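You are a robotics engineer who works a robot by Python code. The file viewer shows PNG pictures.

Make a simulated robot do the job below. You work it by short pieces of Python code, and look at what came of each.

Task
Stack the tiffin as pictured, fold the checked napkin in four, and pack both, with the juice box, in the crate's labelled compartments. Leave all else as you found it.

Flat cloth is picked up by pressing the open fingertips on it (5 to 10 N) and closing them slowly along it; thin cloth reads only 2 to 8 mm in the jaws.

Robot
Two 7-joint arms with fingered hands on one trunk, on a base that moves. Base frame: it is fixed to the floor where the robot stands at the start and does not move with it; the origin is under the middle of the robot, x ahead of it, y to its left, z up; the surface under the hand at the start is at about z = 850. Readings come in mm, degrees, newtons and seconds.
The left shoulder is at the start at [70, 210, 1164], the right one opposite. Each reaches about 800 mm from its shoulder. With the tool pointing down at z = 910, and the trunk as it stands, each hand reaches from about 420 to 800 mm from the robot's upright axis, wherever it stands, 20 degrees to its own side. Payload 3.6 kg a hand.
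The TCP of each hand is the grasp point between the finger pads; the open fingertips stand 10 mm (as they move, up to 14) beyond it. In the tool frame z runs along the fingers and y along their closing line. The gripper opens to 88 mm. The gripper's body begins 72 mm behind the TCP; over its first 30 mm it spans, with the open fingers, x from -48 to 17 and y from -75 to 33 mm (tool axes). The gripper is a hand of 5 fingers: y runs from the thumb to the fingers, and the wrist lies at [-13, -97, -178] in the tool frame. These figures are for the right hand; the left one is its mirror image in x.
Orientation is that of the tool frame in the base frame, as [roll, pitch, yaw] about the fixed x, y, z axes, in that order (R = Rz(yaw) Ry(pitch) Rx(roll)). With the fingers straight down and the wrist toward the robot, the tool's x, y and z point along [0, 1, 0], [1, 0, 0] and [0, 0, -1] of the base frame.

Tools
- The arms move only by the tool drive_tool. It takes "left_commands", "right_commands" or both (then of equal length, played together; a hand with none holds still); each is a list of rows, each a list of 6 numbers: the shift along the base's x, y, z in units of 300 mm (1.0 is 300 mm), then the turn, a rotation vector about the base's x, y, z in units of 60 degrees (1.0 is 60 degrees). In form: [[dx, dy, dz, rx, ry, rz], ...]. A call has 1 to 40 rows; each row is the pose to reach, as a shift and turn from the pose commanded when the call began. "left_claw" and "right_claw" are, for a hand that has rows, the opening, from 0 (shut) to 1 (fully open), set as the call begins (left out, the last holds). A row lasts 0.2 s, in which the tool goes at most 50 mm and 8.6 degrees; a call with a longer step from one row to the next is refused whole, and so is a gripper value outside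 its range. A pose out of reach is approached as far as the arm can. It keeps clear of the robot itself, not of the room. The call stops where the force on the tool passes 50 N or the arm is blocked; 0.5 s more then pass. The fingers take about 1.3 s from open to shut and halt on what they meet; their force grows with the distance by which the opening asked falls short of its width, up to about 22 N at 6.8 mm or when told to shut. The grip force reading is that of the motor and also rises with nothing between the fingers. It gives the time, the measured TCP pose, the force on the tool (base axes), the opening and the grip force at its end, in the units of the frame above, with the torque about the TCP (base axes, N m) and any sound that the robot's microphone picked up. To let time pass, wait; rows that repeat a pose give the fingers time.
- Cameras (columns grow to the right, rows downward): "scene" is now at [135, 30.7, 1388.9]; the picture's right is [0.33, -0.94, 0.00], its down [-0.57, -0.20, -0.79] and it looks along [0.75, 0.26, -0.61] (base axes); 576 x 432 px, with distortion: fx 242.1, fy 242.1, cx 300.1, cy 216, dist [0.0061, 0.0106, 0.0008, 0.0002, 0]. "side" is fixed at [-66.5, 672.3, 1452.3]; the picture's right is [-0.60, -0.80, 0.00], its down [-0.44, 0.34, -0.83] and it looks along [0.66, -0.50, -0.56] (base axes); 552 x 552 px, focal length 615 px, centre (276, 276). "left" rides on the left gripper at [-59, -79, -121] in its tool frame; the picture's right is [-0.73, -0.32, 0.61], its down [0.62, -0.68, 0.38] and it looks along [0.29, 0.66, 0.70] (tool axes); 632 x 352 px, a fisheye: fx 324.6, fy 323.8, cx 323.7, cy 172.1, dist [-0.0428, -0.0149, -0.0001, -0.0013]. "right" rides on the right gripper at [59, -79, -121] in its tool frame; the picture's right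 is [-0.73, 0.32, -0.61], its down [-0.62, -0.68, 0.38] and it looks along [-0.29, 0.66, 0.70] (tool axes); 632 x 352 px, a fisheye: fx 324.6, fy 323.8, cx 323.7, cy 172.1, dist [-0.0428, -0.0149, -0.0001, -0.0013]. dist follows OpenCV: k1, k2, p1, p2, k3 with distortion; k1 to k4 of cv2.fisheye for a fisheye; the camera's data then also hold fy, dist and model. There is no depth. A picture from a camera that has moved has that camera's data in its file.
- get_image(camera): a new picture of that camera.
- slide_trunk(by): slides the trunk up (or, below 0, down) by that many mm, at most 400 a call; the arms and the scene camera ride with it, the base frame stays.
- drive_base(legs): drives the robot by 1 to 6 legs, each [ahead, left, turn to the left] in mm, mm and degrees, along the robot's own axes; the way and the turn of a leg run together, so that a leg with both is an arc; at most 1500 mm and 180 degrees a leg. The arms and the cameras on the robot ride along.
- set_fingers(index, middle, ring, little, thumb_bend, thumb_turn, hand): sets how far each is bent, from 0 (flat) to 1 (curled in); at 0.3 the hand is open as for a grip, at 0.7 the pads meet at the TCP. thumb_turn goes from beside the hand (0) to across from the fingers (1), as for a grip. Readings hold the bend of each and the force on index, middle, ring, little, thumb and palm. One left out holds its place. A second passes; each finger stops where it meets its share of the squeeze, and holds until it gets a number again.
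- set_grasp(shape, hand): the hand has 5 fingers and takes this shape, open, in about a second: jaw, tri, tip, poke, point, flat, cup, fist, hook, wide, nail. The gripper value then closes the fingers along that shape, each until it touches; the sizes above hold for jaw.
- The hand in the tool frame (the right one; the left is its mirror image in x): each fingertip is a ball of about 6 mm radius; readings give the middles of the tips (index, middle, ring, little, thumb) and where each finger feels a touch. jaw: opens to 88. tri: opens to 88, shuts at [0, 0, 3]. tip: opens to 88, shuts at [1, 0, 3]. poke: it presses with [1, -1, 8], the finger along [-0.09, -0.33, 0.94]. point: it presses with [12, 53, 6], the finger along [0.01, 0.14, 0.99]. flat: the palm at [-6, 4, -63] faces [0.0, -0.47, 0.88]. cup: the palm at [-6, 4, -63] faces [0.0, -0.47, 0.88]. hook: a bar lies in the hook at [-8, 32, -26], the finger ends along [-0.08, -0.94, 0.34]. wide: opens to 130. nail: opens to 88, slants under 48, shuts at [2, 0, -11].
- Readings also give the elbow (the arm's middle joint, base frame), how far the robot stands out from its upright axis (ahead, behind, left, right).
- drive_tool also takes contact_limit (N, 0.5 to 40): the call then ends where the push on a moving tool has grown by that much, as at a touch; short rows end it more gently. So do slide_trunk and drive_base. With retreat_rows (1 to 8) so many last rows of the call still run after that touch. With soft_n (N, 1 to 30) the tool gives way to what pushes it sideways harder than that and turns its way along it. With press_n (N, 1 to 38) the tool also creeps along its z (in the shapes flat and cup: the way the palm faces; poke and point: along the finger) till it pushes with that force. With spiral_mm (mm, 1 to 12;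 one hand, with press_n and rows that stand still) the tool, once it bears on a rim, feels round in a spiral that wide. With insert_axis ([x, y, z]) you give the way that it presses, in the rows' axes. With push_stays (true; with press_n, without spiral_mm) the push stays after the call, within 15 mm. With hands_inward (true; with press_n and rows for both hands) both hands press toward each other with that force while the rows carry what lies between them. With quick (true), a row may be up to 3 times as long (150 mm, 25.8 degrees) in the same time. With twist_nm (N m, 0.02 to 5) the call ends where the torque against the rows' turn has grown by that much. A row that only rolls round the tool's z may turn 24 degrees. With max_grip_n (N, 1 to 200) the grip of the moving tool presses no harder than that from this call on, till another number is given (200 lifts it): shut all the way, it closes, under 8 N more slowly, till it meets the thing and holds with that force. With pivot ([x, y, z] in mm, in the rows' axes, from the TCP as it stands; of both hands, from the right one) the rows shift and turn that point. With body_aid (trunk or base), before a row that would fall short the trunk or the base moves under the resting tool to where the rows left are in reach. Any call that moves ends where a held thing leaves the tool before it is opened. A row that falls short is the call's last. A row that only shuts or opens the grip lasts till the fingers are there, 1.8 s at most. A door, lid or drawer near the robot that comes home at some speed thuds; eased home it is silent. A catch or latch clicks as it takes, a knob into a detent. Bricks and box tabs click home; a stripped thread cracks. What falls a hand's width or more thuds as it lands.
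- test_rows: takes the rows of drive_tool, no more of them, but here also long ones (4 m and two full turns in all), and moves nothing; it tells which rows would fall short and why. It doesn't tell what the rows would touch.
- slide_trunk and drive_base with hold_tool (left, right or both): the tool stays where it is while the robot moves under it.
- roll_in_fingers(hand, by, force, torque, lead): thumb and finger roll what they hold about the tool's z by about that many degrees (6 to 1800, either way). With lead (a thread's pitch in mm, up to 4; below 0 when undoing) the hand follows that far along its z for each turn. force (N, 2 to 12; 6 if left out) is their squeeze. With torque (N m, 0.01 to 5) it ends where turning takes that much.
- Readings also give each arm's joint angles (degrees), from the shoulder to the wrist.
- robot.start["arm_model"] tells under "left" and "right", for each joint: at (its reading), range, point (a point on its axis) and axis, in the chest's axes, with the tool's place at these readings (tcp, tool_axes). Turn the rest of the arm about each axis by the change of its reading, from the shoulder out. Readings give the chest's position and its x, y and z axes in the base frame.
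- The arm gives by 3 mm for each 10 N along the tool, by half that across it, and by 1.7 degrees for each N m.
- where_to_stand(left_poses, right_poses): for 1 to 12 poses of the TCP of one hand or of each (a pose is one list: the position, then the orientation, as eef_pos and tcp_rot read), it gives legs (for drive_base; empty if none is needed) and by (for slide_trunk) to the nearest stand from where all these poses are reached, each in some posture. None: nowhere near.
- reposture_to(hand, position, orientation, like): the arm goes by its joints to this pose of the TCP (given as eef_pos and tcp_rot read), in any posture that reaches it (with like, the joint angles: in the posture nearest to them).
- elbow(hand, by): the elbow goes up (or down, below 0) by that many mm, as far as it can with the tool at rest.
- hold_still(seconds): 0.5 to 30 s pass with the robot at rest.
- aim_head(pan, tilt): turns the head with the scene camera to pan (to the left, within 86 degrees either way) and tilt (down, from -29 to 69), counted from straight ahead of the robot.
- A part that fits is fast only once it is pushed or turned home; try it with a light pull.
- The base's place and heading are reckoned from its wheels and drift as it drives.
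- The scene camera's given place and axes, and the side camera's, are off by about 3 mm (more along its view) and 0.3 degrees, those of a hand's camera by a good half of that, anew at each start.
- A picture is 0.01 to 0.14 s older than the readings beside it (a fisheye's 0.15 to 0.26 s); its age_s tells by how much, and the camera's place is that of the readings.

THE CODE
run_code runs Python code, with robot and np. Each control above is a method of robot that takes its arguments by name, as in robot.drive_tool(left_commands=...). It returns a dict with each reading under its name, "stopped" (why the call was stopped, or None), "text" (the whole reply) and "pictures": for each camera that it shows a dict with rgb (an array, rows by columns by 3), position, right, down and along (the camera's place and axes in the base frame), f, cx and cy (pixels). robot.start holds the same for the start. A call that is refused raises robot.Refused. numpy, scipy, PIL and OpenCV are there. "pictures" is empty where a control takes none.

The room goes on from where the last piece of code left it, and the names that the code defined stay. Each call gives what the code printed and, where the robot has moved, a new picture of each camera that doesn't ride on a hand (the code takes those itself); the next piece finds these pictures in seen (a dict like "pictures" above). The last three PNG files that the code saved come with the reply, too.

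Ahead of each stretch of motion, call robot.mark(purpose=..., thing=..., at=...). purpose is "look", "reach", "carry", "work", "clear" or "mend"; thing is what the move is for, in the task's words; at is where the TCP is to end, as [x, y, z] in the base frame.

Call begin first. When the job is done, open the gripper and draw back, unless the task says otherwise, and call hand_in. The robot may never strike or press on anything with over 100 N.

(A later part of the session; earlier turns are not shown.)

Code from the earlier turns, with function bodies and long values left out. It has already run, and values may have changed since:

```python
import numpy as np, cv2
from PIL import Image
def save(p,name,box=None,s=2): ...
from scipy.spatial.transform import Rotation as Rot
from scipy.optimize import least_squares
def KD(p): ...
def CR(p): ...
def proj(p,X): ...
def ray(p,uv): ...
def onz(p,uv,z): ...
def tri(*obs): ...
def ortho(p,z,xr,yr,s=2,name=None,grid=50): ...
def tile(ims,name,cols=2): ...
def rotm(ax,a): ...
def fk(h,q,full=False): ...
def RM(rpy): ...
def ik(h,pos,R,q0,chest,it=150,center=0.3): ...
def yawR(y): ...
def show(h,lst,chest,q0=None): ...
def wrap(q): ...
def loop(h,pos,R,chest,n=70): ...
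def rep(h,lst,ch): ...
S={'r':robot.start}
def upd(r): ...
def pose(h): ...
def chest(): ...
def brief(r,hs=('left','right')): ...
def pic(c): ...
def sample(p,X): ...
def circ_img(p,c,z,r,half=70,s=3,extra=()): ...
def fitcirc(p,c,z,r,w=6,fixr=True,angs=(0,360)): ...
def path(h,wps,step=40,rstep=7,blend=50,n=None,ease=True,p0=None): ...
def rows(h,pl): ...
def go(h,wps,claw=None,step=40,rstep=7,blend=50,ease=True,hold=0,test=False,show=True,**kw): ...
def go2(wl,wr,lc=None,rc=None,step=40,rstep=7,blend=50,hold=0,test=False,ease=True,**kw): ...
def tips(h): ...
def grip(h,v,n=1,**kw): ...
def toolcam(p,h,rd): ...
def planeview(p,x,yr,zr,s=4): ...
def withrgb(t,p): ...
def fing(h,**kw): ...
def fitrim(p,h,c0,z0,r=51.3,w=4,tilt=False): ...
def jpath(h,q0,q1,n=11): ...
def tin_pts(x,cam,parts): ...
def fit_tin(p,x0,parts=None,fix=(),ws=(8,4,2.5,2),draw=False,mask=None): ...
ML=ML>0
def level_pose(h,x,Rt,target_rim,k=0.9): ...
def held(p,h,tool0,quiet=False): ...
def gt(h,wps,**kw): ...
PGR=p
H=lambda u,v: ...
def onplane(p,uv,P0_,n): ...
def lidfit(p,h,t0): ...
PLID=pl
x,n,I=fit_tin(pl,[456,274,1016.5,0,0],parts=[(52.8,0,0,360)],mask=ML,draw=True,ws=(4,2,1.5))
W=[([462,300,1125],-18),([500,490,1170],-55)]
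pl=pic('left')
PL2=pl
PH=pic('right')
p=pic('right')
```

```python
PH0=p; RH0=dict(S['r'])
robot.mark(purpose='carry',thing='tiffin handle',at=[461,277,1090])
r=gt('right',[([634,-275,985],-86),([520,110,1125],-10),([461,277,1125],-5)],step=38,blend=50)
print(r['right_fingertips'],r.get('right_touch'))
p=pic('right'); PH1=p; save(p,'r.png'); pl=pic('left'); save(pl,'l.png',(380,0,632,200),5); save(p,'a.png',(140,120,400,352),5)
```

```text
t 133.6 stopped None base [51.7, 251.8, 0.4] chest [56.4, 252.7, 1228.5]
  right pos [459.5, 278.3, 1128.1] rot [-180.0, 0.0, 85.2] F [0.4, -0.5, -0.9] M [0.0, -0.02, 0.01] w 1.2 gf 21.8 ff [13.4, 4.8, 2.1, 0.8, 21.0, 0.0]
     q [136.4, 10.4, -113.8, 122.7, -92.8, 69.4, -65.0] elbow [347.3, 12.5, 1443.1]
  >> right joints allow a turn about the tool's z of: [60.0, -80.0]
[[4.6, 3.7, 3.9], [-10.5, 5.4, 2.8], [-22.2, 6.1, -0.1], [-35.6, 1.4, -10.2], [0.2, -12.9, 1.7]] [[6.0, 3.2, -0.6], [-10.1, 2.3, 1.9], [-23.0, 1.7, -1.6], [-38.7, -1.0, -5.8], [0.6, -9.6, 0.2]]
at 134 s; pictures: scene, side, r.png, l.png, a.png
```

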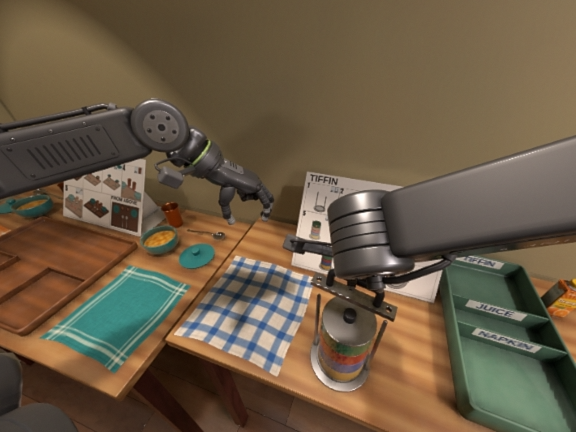

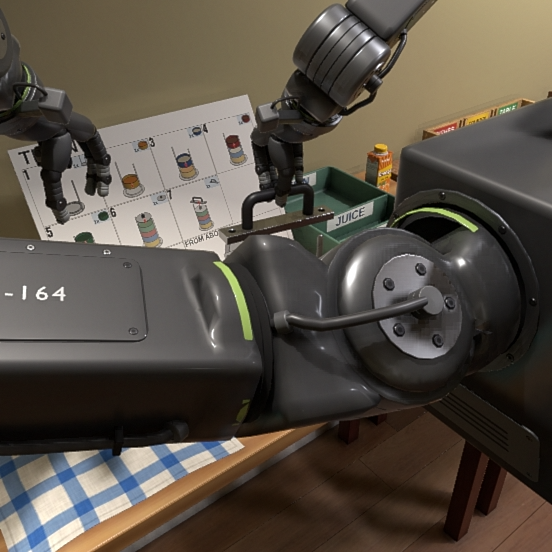

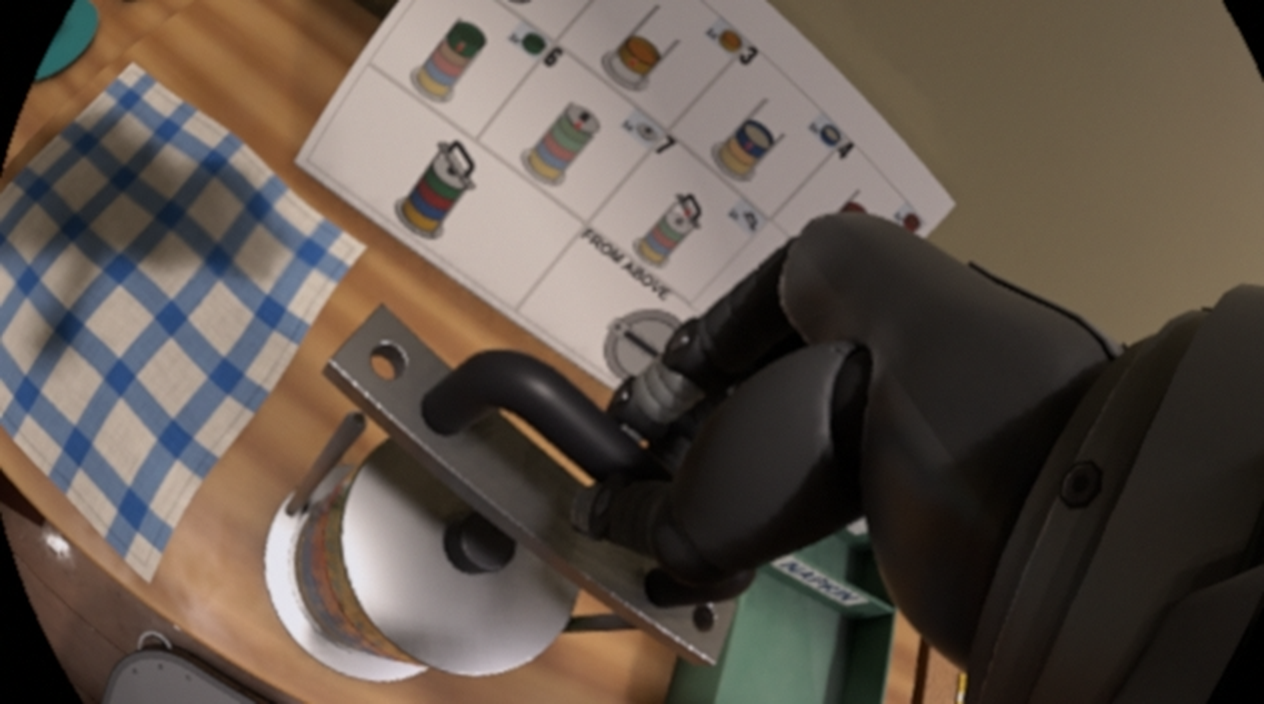

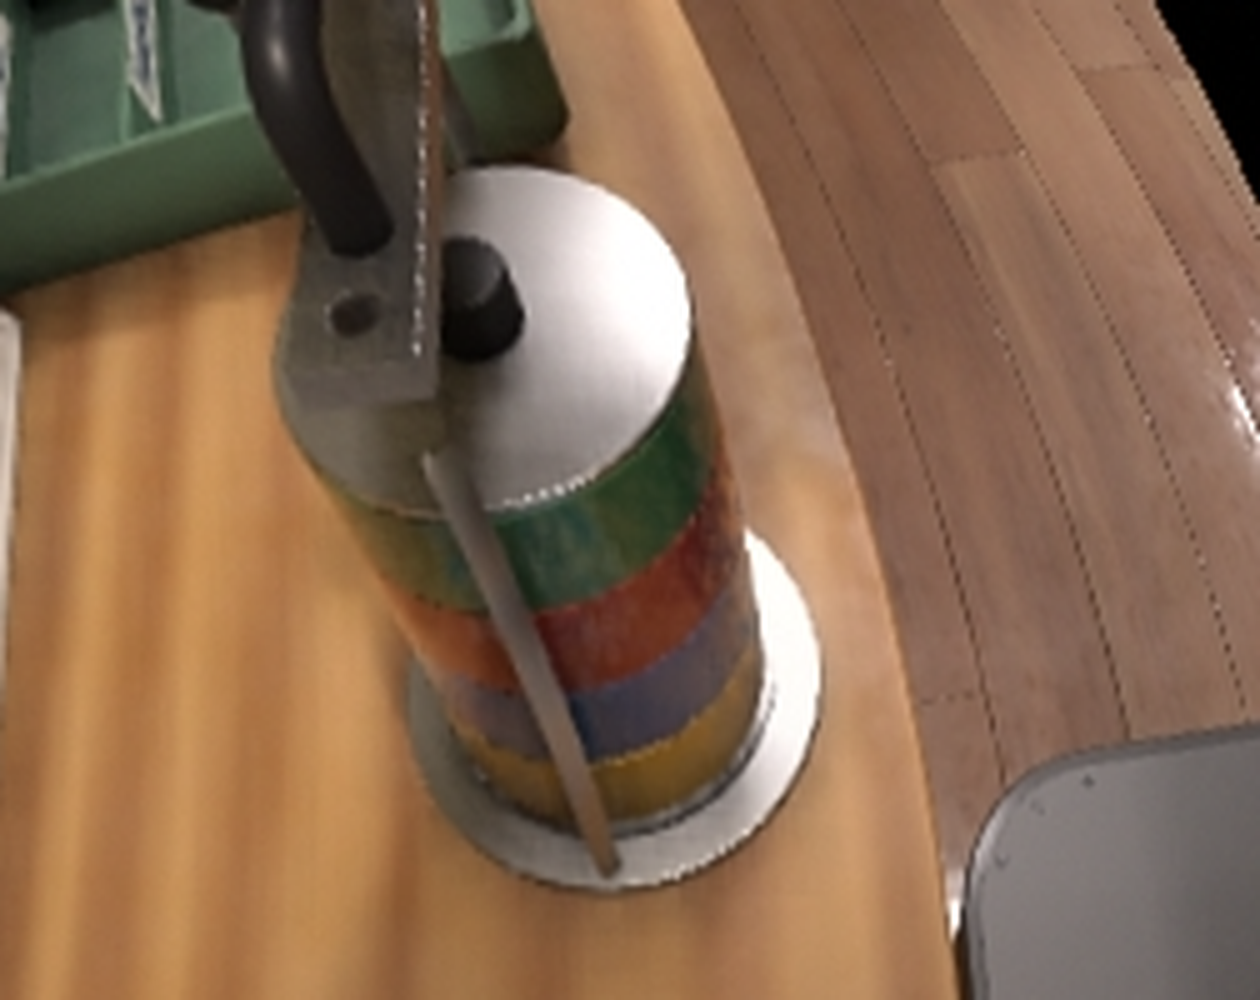

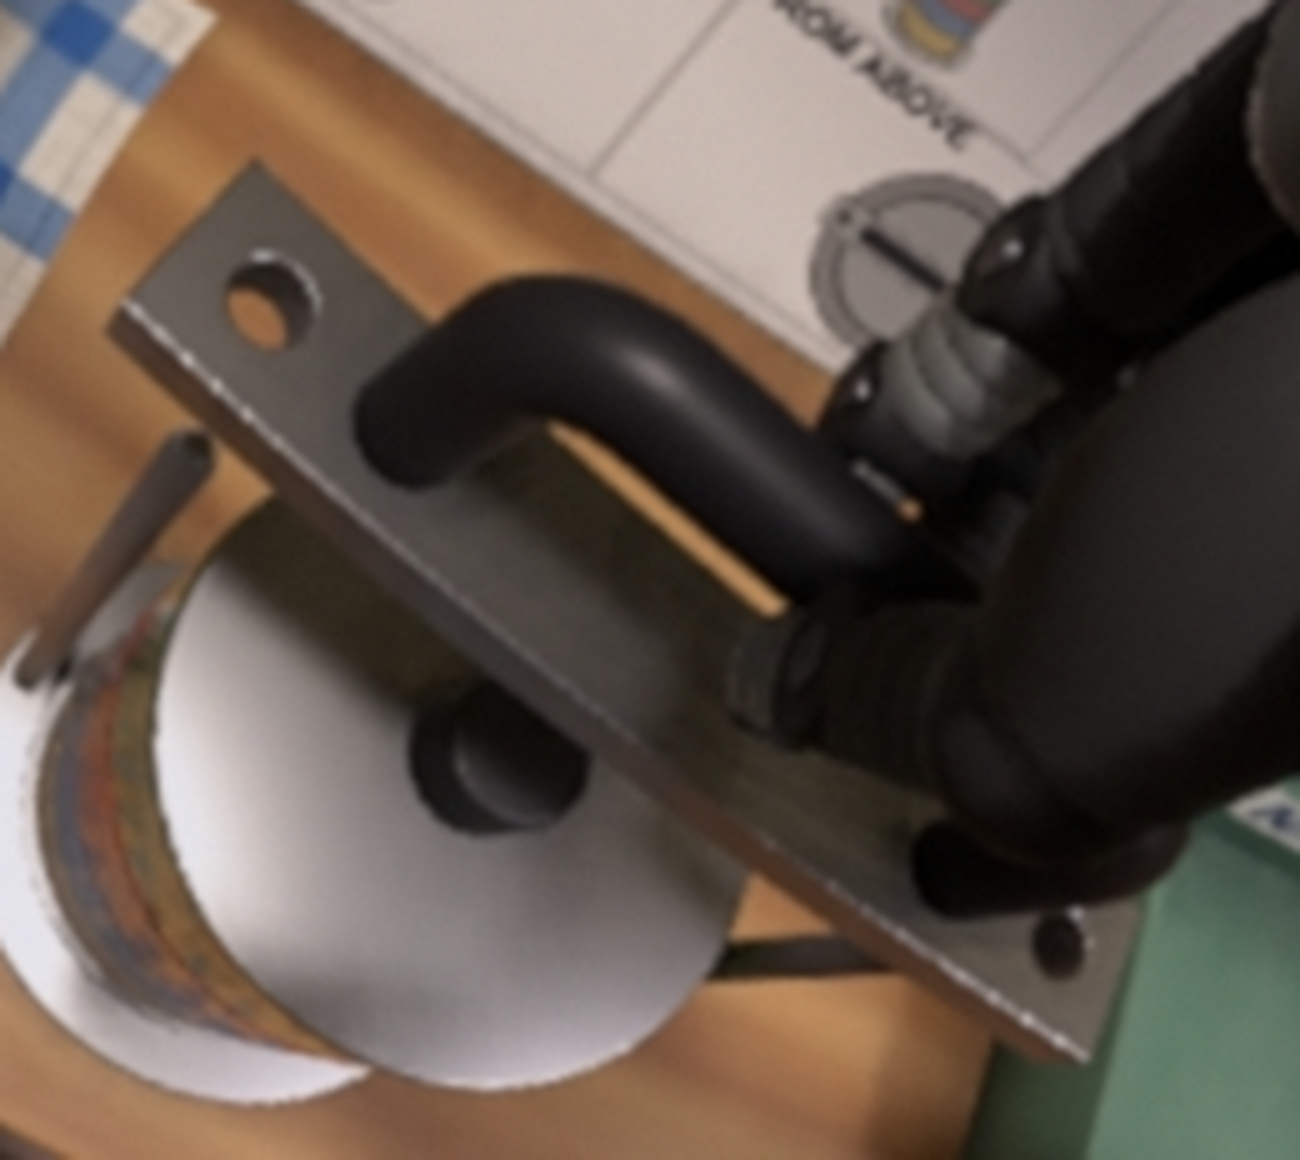

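```python
def px(u,v,s,o=(0,0)): return (o[0]+(u+0.5)/s-0.5,o[1]+(v+0.5)/s-0.5)
def vert(p,uv,xy):
    d=ray(p,uv)[0]; c=p['position']; t=((np.array(xy)-c[:2])@d[:2])/(d[:2]@d[:2]); return c+d*t
b=onz(pl,px(610,865,5,(380,0)),856)[0]; print('PL base',b,'tip',vert(pl,px(430,460,5,(380,0)),b[:2]),'frame',fitcirc(pl,(456,274),855,68.7,5,True),'lid',fitcirc(pl,(456,274),1016,52.3,4,False))
b=onz(PH1,px(27,678,5,(140,120)),856)[0]; print('PH1 base',b,'tip',vert(PH1,px(195,447,5,(140,120)),b[:2]),'frame',fitcirc(PH1,(458,274),855,68.7,5,True),'lid',fitcirc(PH1,(458,274),1016,52.3,4,False))
print('R tip',tri((PLID,px(911,328,2)),(PL2,px(927,18,2))))
print('L tip',tri((PH1,px(195,447,5,(140,120))),(pl,px(430,460,5,(380,0)))))
print('L hole',tri((PH1,px(271,303,5,(140,120))),(pl,px(355,315,5,(380,0)))))
print('model',onz(PH0,[px(396,358,2),px(707,625,2),px(391,305,2),px(340,356,2),px(717,671,2),px(740,611,2)],864))
tile([ortho(PH1,1093,(420,500),(180,360),6,grid=10),ortho(PH1,1054,(420,500),(180,360),6,grid=10)],'a.png',1)
```

```text
PL base [461.92 333.71 856.  ] tip [ 463.82  334.28 1051.69] frame (array([456.6, 271.5]), 68.7, 64) lid (array([457.3, 270.5]), np.float64(52.2), 88)
PH1 base [464.99 334.15 856.  ] tip [ 465.04  334.53 1051.11] frame (array([459.3, 272.5]), 68.7, 70) lid (array([459. , 271.1]), np.float64(51.7), 69)
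R tip (array([ 450.5,  211.3, 1052.5]), [[0.3, 0.4], [-0.2, -0.1]])
L tip (array([ 464.1,  334.7, 1052.4]), [[-0.4, 0.5], [-0.4, -0.1]])
L hole (array([ 463.6,  337.9, 1098.4]), [[-1.2, 1.2], [-1.1, -0.3]])
model [[ 696.8  -280.25  864.  ]
 [ 576.11 -272.43  864.  ]
 [ 707.22 -291.44  864.  ]
 [ 708.35 -269.84  864.  ]
 [ 565.89 -260.51  864.  ]
 [ 565.11 -283.31  864.  ]]
at 134 s; pictures: a.png
```

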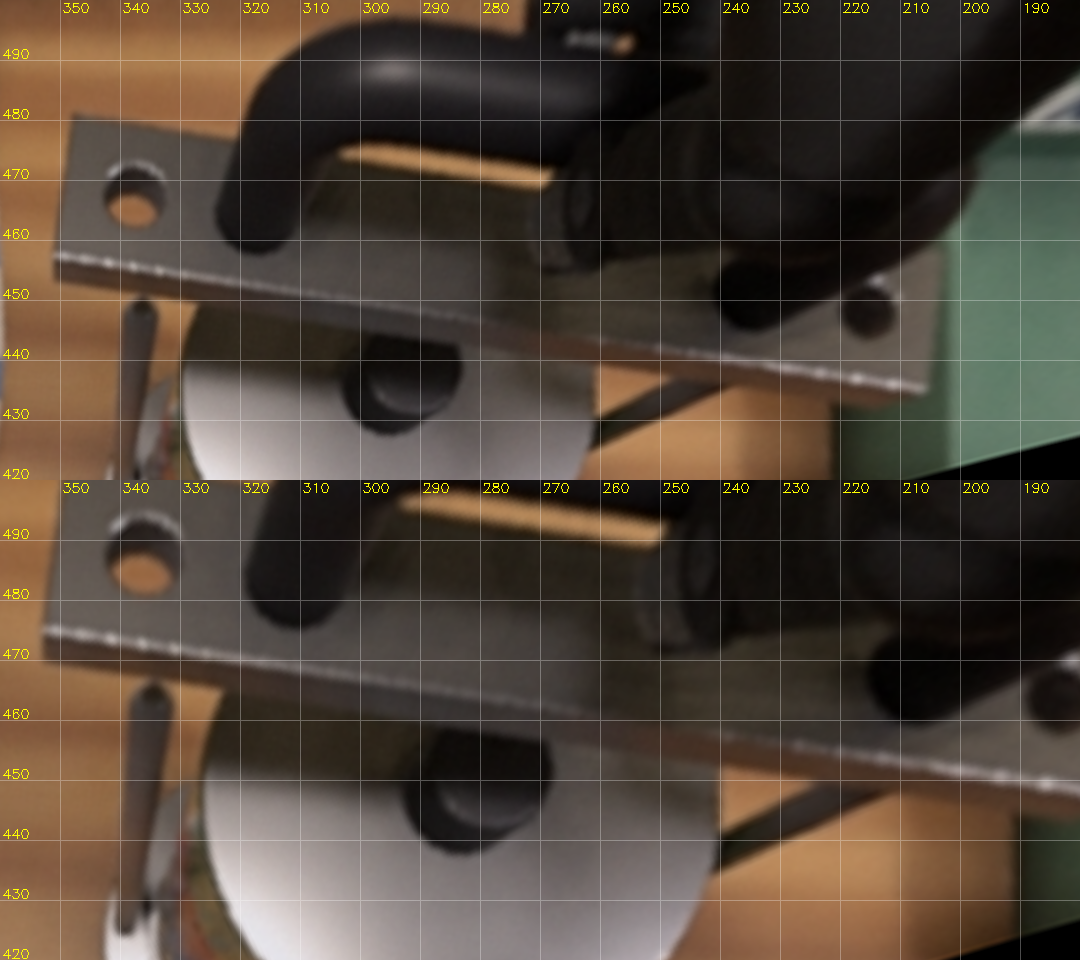

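```python
HS=61.8;BL=73.2;BW=11.7
MP={'hL':(0,HS,0),'hR':(0,-HS,0),'fL':(BW,BL,0),'nL':(-BW,BL,0),'nR':(-BW,-BL,0),'fR':(BW,-BL,0)}
def barT(x,pts): return np.array(pts,float)@Rot.from_euler('xyz',x[3:6],degrees=True).as_matrix().T+x[:3]
def barfit(obs,x0,prior=0.0):
    def f(x): return np.r_[np.concatenate([(proj(p,barT(x,[MP[k]]))[0]-uv)*w for p,k,uv,w in obs]),prior*x[3:5]]
    s=least_squares(f,x0); return s.x,s.fun
Z=lambda u,v:px(u,v,5,(140,120))
obs=[(PH1,'hL',Z(271,303),1),(PH1,'hR',Z(1060,942),1),(PH1,'fL',Z(257,155),1),(PH1,'nL',Z(119,301),1),(PH1,'nR',Z(1092,1057),1)]
xb,res=barfit(obs,[458,276,1093,0,0,-8]); print(xb,res); print(barT(xb,[MP['hL'],MP['hR']]))
def over(p,x,box,s=8,rods=None):
    I=cv2.resize(p['rgb'][box[1]:box[3],box[0]:box[2]],None,fx=s,fy=s,interpolation=cv2.INTER_CUBIC); I=((I/255.)**0.7*255).astype(np.uint8).copy()
    T=lambda X:((proj(p,X)-box[:2]+0.5)*s-0.5).round().astype(np.int32)
    for dz in (0,):
        c=np.array([MP[k] for k in ('fL','nL','nR','fR')])+[0,0,dz]
        for i in range(4): cv2.polylines(I,[T(barT(x,np.linspace(c[i],c[(i+1)%4],12)))],False,(0,255,255),1)
    a=np.radians(np.arange(0,360,20))
    for k in ('hL','hR'): cv2.polylines(I,[T(barT(x,np.c_[4.7*np.cos(a),4.7*np.sin(a),0*a]+MP[k]))],True,(0,255,255),1)
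    for rd in rods or []: cv2.polylines(I,[T(np.linspace([*rd,990],[*rd,1052],6))],False,(255,0,255),1)
    return I
rods=[(465,334.5),(453,211.5)]
ps=pic('side');pc=pic('scene')
tile([over(ps,xb,(205,170,345,270),6,rods),over(pc,xb,(300,262,410,350),7,rods)],'a.png',2)
Image.fromarray(over(PH1,xb,(140,135,390,352),5,rods)).save('b.png')
```

```text
[ 455.88  276.73 1097.35    3.44    1.77   -6.85] [-0.2  -0.34  0.29  0.11 -0.44 -0.09  0.61  0.31 -0.26  0.03  0.    0.  ]
[[ 463.36  337.97 1101.06]
 [ 448.41  215.5  1093.64]]
at 134 s; pictures: a.png, b.png
```

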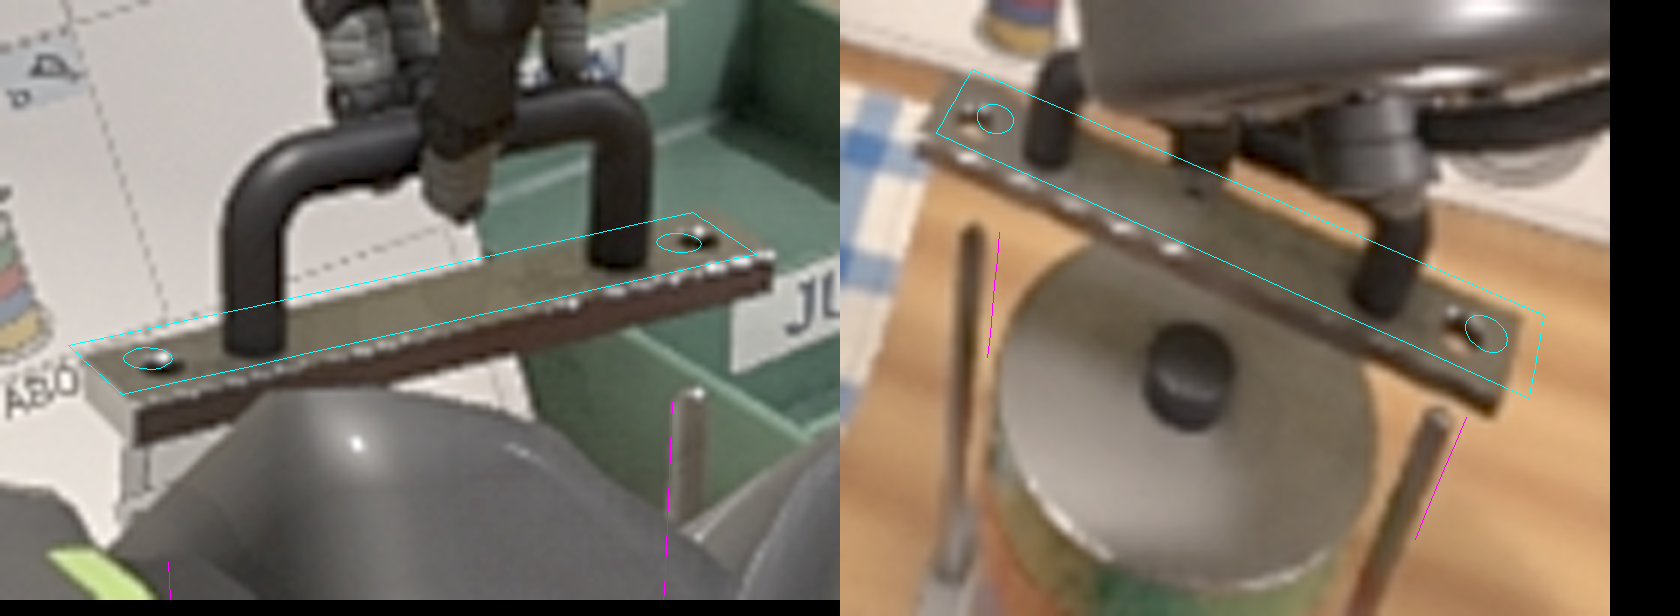

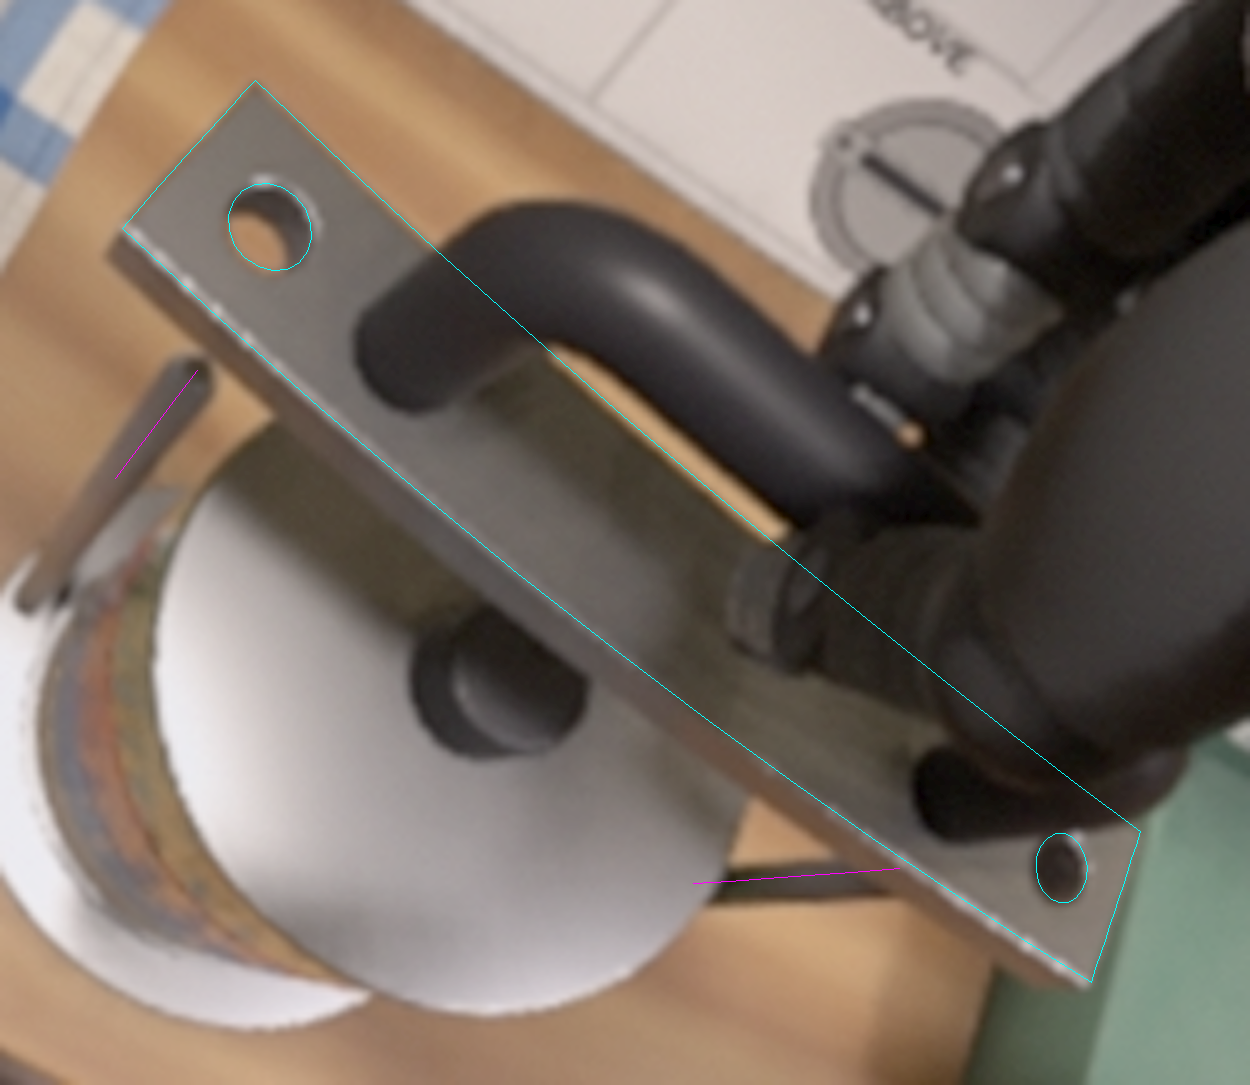

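```python
def joint(obs,x0,cams):
    def f(v):
        x=v[:6]; c=v[6:8]; th=np.radians(v[8]); zt=v[9]; out=[]
        T={'tL':[c[0]+HS*np.sin(th),c[1]+HS*np.cos(th),zt],'tR':[c[0]-HS*np.sin(th),c[1]-HS*np.cos(th),zt],'lid':[c[0],c[1],1016]}
        for p,k,uv,w in obs:
            j=[i for i,q in enumerate(cams) if q is p]; off=v[10+2*j[0]:12+2*j[0]] if j else 0
            if k=='lineR':
                a=proj(p,[T['tR'],[T['tR'][0],T['tR'][1],zt-40]])+off; t=(a[1]-a[0])/np.linalg.norm(a[1]-a[0]); d=np.array(uv)-a[0]; out.append([w*(t[0]*d[1]-t[1]*d[0])]); continue
            X=T[k] if k in T else barT(x,[MP[k]])[0]
            out.append((proj(p,X)[0]+off-uv)*w)
        out.append([(v[8]-5.6)/0.5*0.5,(zt-1052)/1.0*0.5]); out.append(v[10:]*0.02)
        return np.concatenate(out)
    s=least_squares(f,np.r_[x0,458.5,273,5.6,1052,np.zeros(2*len(cams))]); return s.x,s.fun
SC=lambda u,v:px(u,v,7,(300,262)); SD=lambda u,v:px(u,v,6,(205,170)); LC=lambda u,v:px(u,v,5,(380,0))
obs2=obs+[(PH1,'tL',Z(195,447),1),(PH1,'lineR',Z(800,958),1),(PH1,'lid',proj(PH1,[458.7,271.5,1016])[0],0.5),
 (pc,'hL',SC(131,120),1),(pc,'hR',SC(621,330),1),(pc,'tL',SC(132,228),1),(pc,'tR',SC(600,413),1),
 (ps,'hL',SD(161,364),1),(ps,'hR',SD(697,240),1),(ps,'tR',SD(694,392),1),(pl,'hL',LC(355,315),1),(pl,'tL',LC(430,460),1)]
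v,res=joint(obs2,xb,[pc,ps,pl]); print(v); print(res)
```

```text
[ 456.39  276.75 1096.34    2.44    0.65   -7.39  458.26  272.86    5.79 1053.1    -3.7    -0.41    2.94   -0.54    1.6     0.55]
[-0.42 -0.33  0.33  0.07 -0.37  0.29  0.57  0.35 -0.4   0.07  0.52 -0.05 -0.37 -0.84 -0.17 -0.21 -0.32 -0.12  0.01  0.2   0.03  0.13  0.28  0.32 -0.32 -0.14
 -0.17 -0.18  0.49 -0.52  0.14  0.52 -0.14  0.19  0.55 -0.07 -0.01  0.06 -0.01  0.03  0.01]
at 134 s; pictures: none, as the robot has not moved
```

```python
def barpose(xb,tgt,yaw):
    pos,R=pose('right'); C=Rot.from_euler('z',yaw,degrees=True).as_matrix()@Rot.from_euler('xyz',xb[3:6],degrees=True).as_matrix().T
    return np.array(tgt,float)+C@(pos-xb[:3]),C@R
pos,R=pose('right'); Tb=(R.T@(v[:3]-pos),R.T@Rot.from_euler('xyz',v[3:6],degrees=True).as_matrix()); print(Tb[0])
def barnow():
    pos,R=pose('right'); return np.r_[pos+R@Tb[0],Rot.from_matrix(R@Tb[1]).as_euler('xyz',degrees=True)]
p1,R1=barpose(v[:6],[458.3,272.9,1071],-5.8); print(p1)
r=gt('right',[(p1,R1)],step=8,rstep=1.5)
p=pic('right'); PH2=p; pl=pic('left'); ps=pic('side'); pc=pic('scene'); xb=barnow(); print(xb)
rods=[(464.5,334.4),(452.1,211.4)]
tile([over(ps,xb,(205,185,345,285),6,rods),over(pc,xb,(300,272,410,360),7,rods)],'a.png',2)
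Image.fromarray(over(p,xb,(140,135,390,352),5,rods)).save('b.png'); Image.fromarray(over(pl,xb,(420,0,520,130),8,rods)).save('c.png')
```

```text
[-1.8  -2.97 31.76]
[ 461.15  275.92 1102.68]
t 135.2 stopped None base [51.7, 251.7, 0.4] chest [56.5, 252.9, 1228.5]
  right pos [464.8, 275.3, 1100.7] rot [179.5, 2.2, 86.7] F [0.4, -0.3, -0.6] M [0.03, -0.01, -0.01] w 1.2 gf 22.2 ff [13.2, 4.8, 2.2, 0.8, 20.8, 0.0]
     q [133.9, 8.3, -116.6, 123.5, -97.4, 68.8, -63.3] elbow [356.7, 23.1, 1433.4]
  >> right joints allow a turn about the tool's z of: [60.0, -80.0]
[ 461.93  272.44 1069.01    0.27    0.05   -5.89]
at 135 s; pictures: scene, side, a.png, b.png, c.png
```

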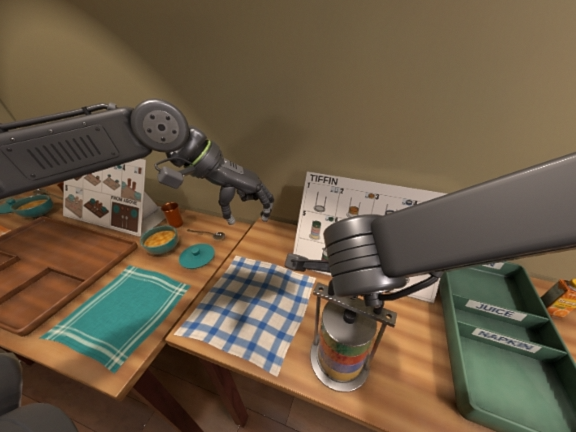

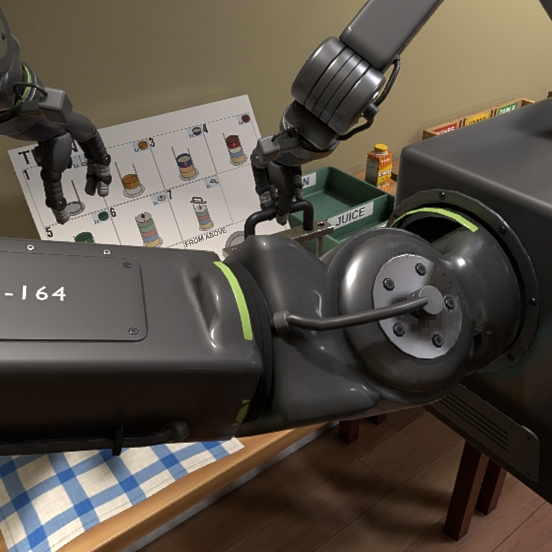

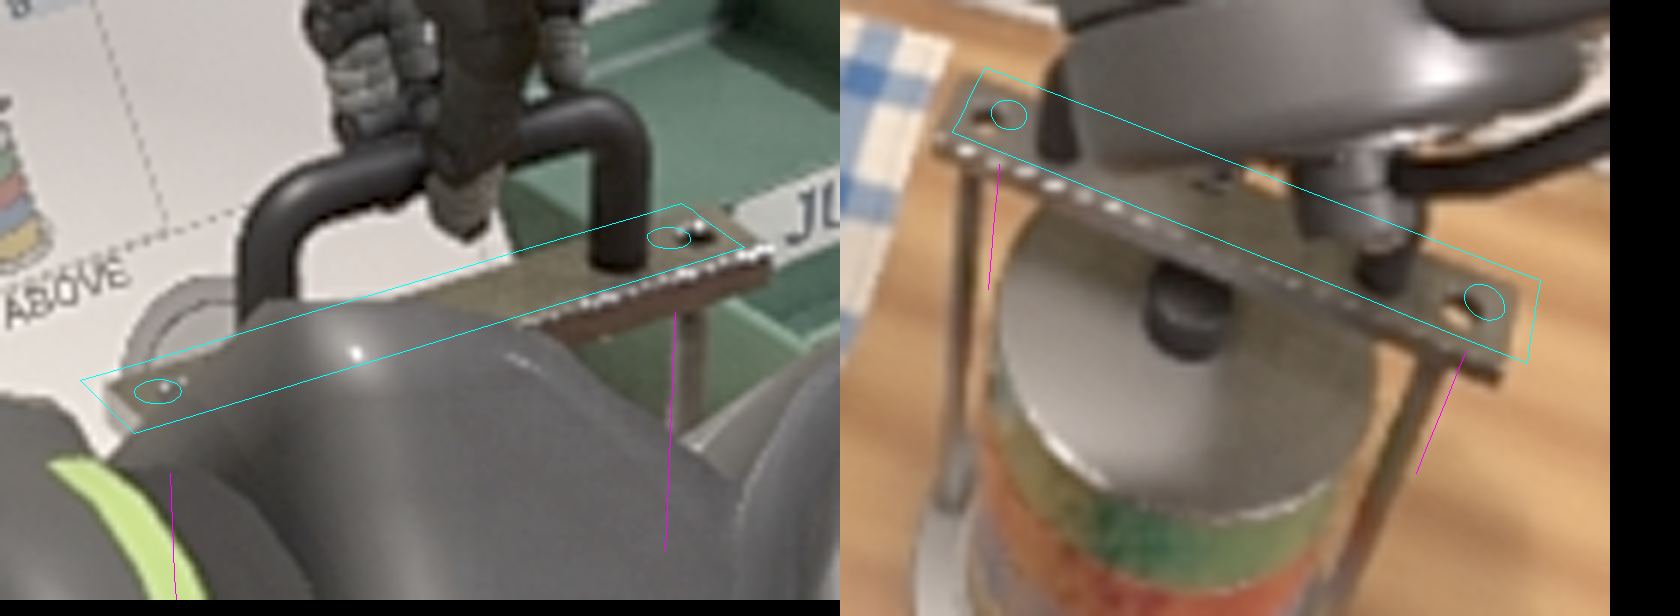

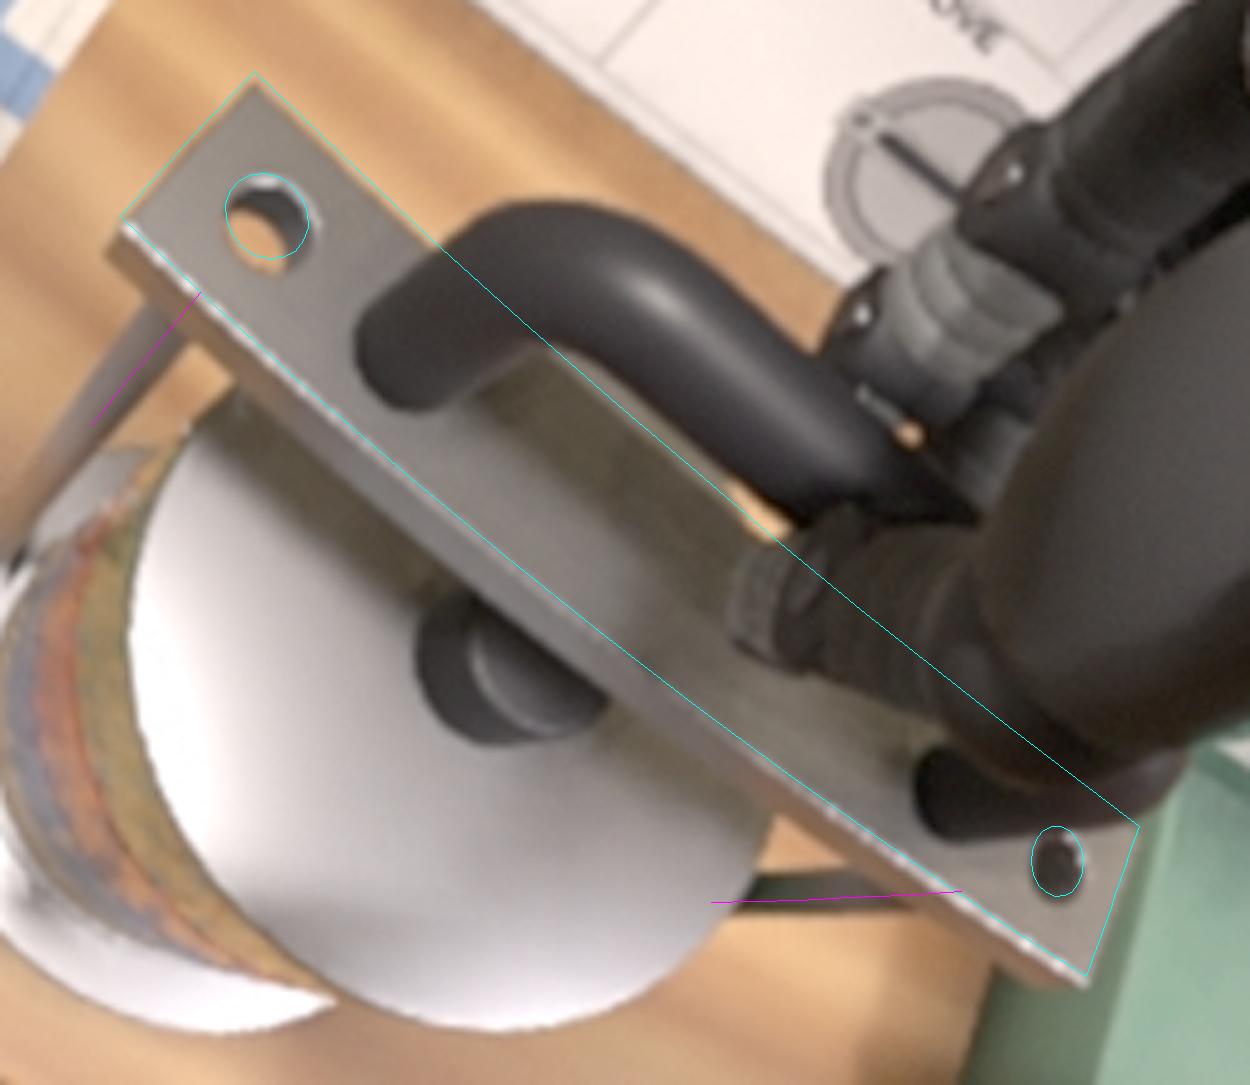

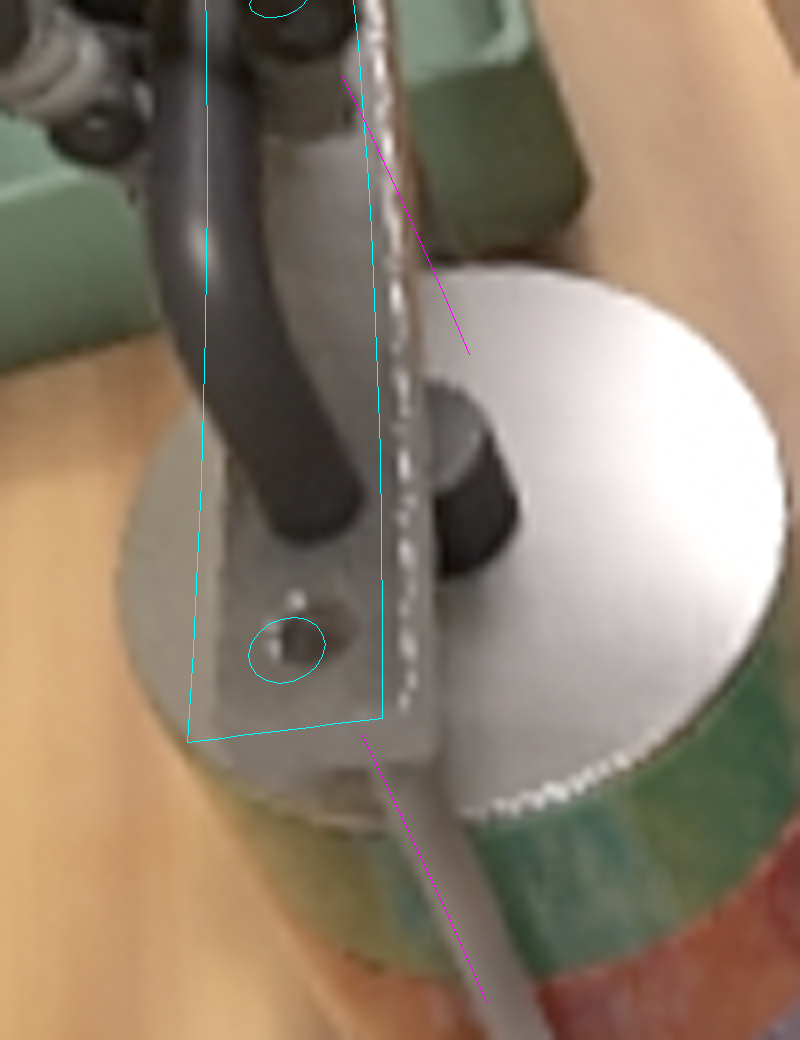

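```python
print(fitcirc(p,(458,273),1016,52.3,4,True),fitcirc(p,(458,273),855,68.7,4,True))
pos,R=pose('right')
robot.mark(purpose='work',thing='tiffin handle',at=[462,276,1078])
r=go('right',[(pos+[-2.5,0.6,-1.5],None),(pos+[-2.5,0.6,-26],None)],step=2.5,blend=1,ease=False,contact_limit=6)
print(r['right_fingertips'],r.get('right_touch'))
p=pic('right'); pl=pic('left'); ps=pic('side'); pc=pic('scene'); xb=barnow(); print(xb)
tile([over(ps,xb,(205,185,345,285),6,rods),over(pc,xb,(300,272,410,360),7,rods)],'a.png',2)
Image.fromarray(over(p,xb,(140,135,390,352),5,rods)).save('b.png'); Image.fromarray(over(pl,xb,(420,0,520,130),8,rods)).save('c.png')
```

```text
(array([460.9, 271.6]), 52.3, 68) (array([460.4, 272.8]), 68.7, 67)
t 138.1 stopped stopped in row 11 (right hand): the force on the tool changed by as much as was asked; the commanded pose now lies on the row's line, as far along as the tool got base [51.7, 251.8, 0.4] chest [56.3, 252.9, 1228.5]
  right pos [461.7, 276.3, 1079.5] rot [179.5, 2.8, 86.8] F [-0.2, 0.1, 3.0] M [-0.17, 0.0, 0.04] w 1.2 gf 21.9 ff [14.5, 3.8, 2.2, 4.7, 21.9, 0.0]
     q [131.7, 6.4, -118.1, 124.1, -100.4, 68.7, -60.1] elbow [366.9, 35.0, 1422.9]
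  >> right joints allow a turn about the tool's z of: [60.0, -80.0] | stopped in row 11 (right hand): the force on the tool changed by as much as was asked; the commanded pose now lies on the row's line, as far along as the tool got
[[5.1, 3.1, 3.9], [-9.2, 4.0, 2.8], [-23.1, 6.3, -1.2], [-35.7, 0.8, -9.6], [0.2, -12.9, 1.7]] [[5.2, 3.3, -2.7], [-8.8, 1.4, 0.2], [-23.6, 2.5, -1.2], [-38.9, -0.8, -6.2], [-0.9, -11.2, -1.6]]
[ 458.82  273.1  1047.84   -0.33    0.02   -5.79]
at 138 s; pictures: scene, side, a.png, b.png, c.png
```

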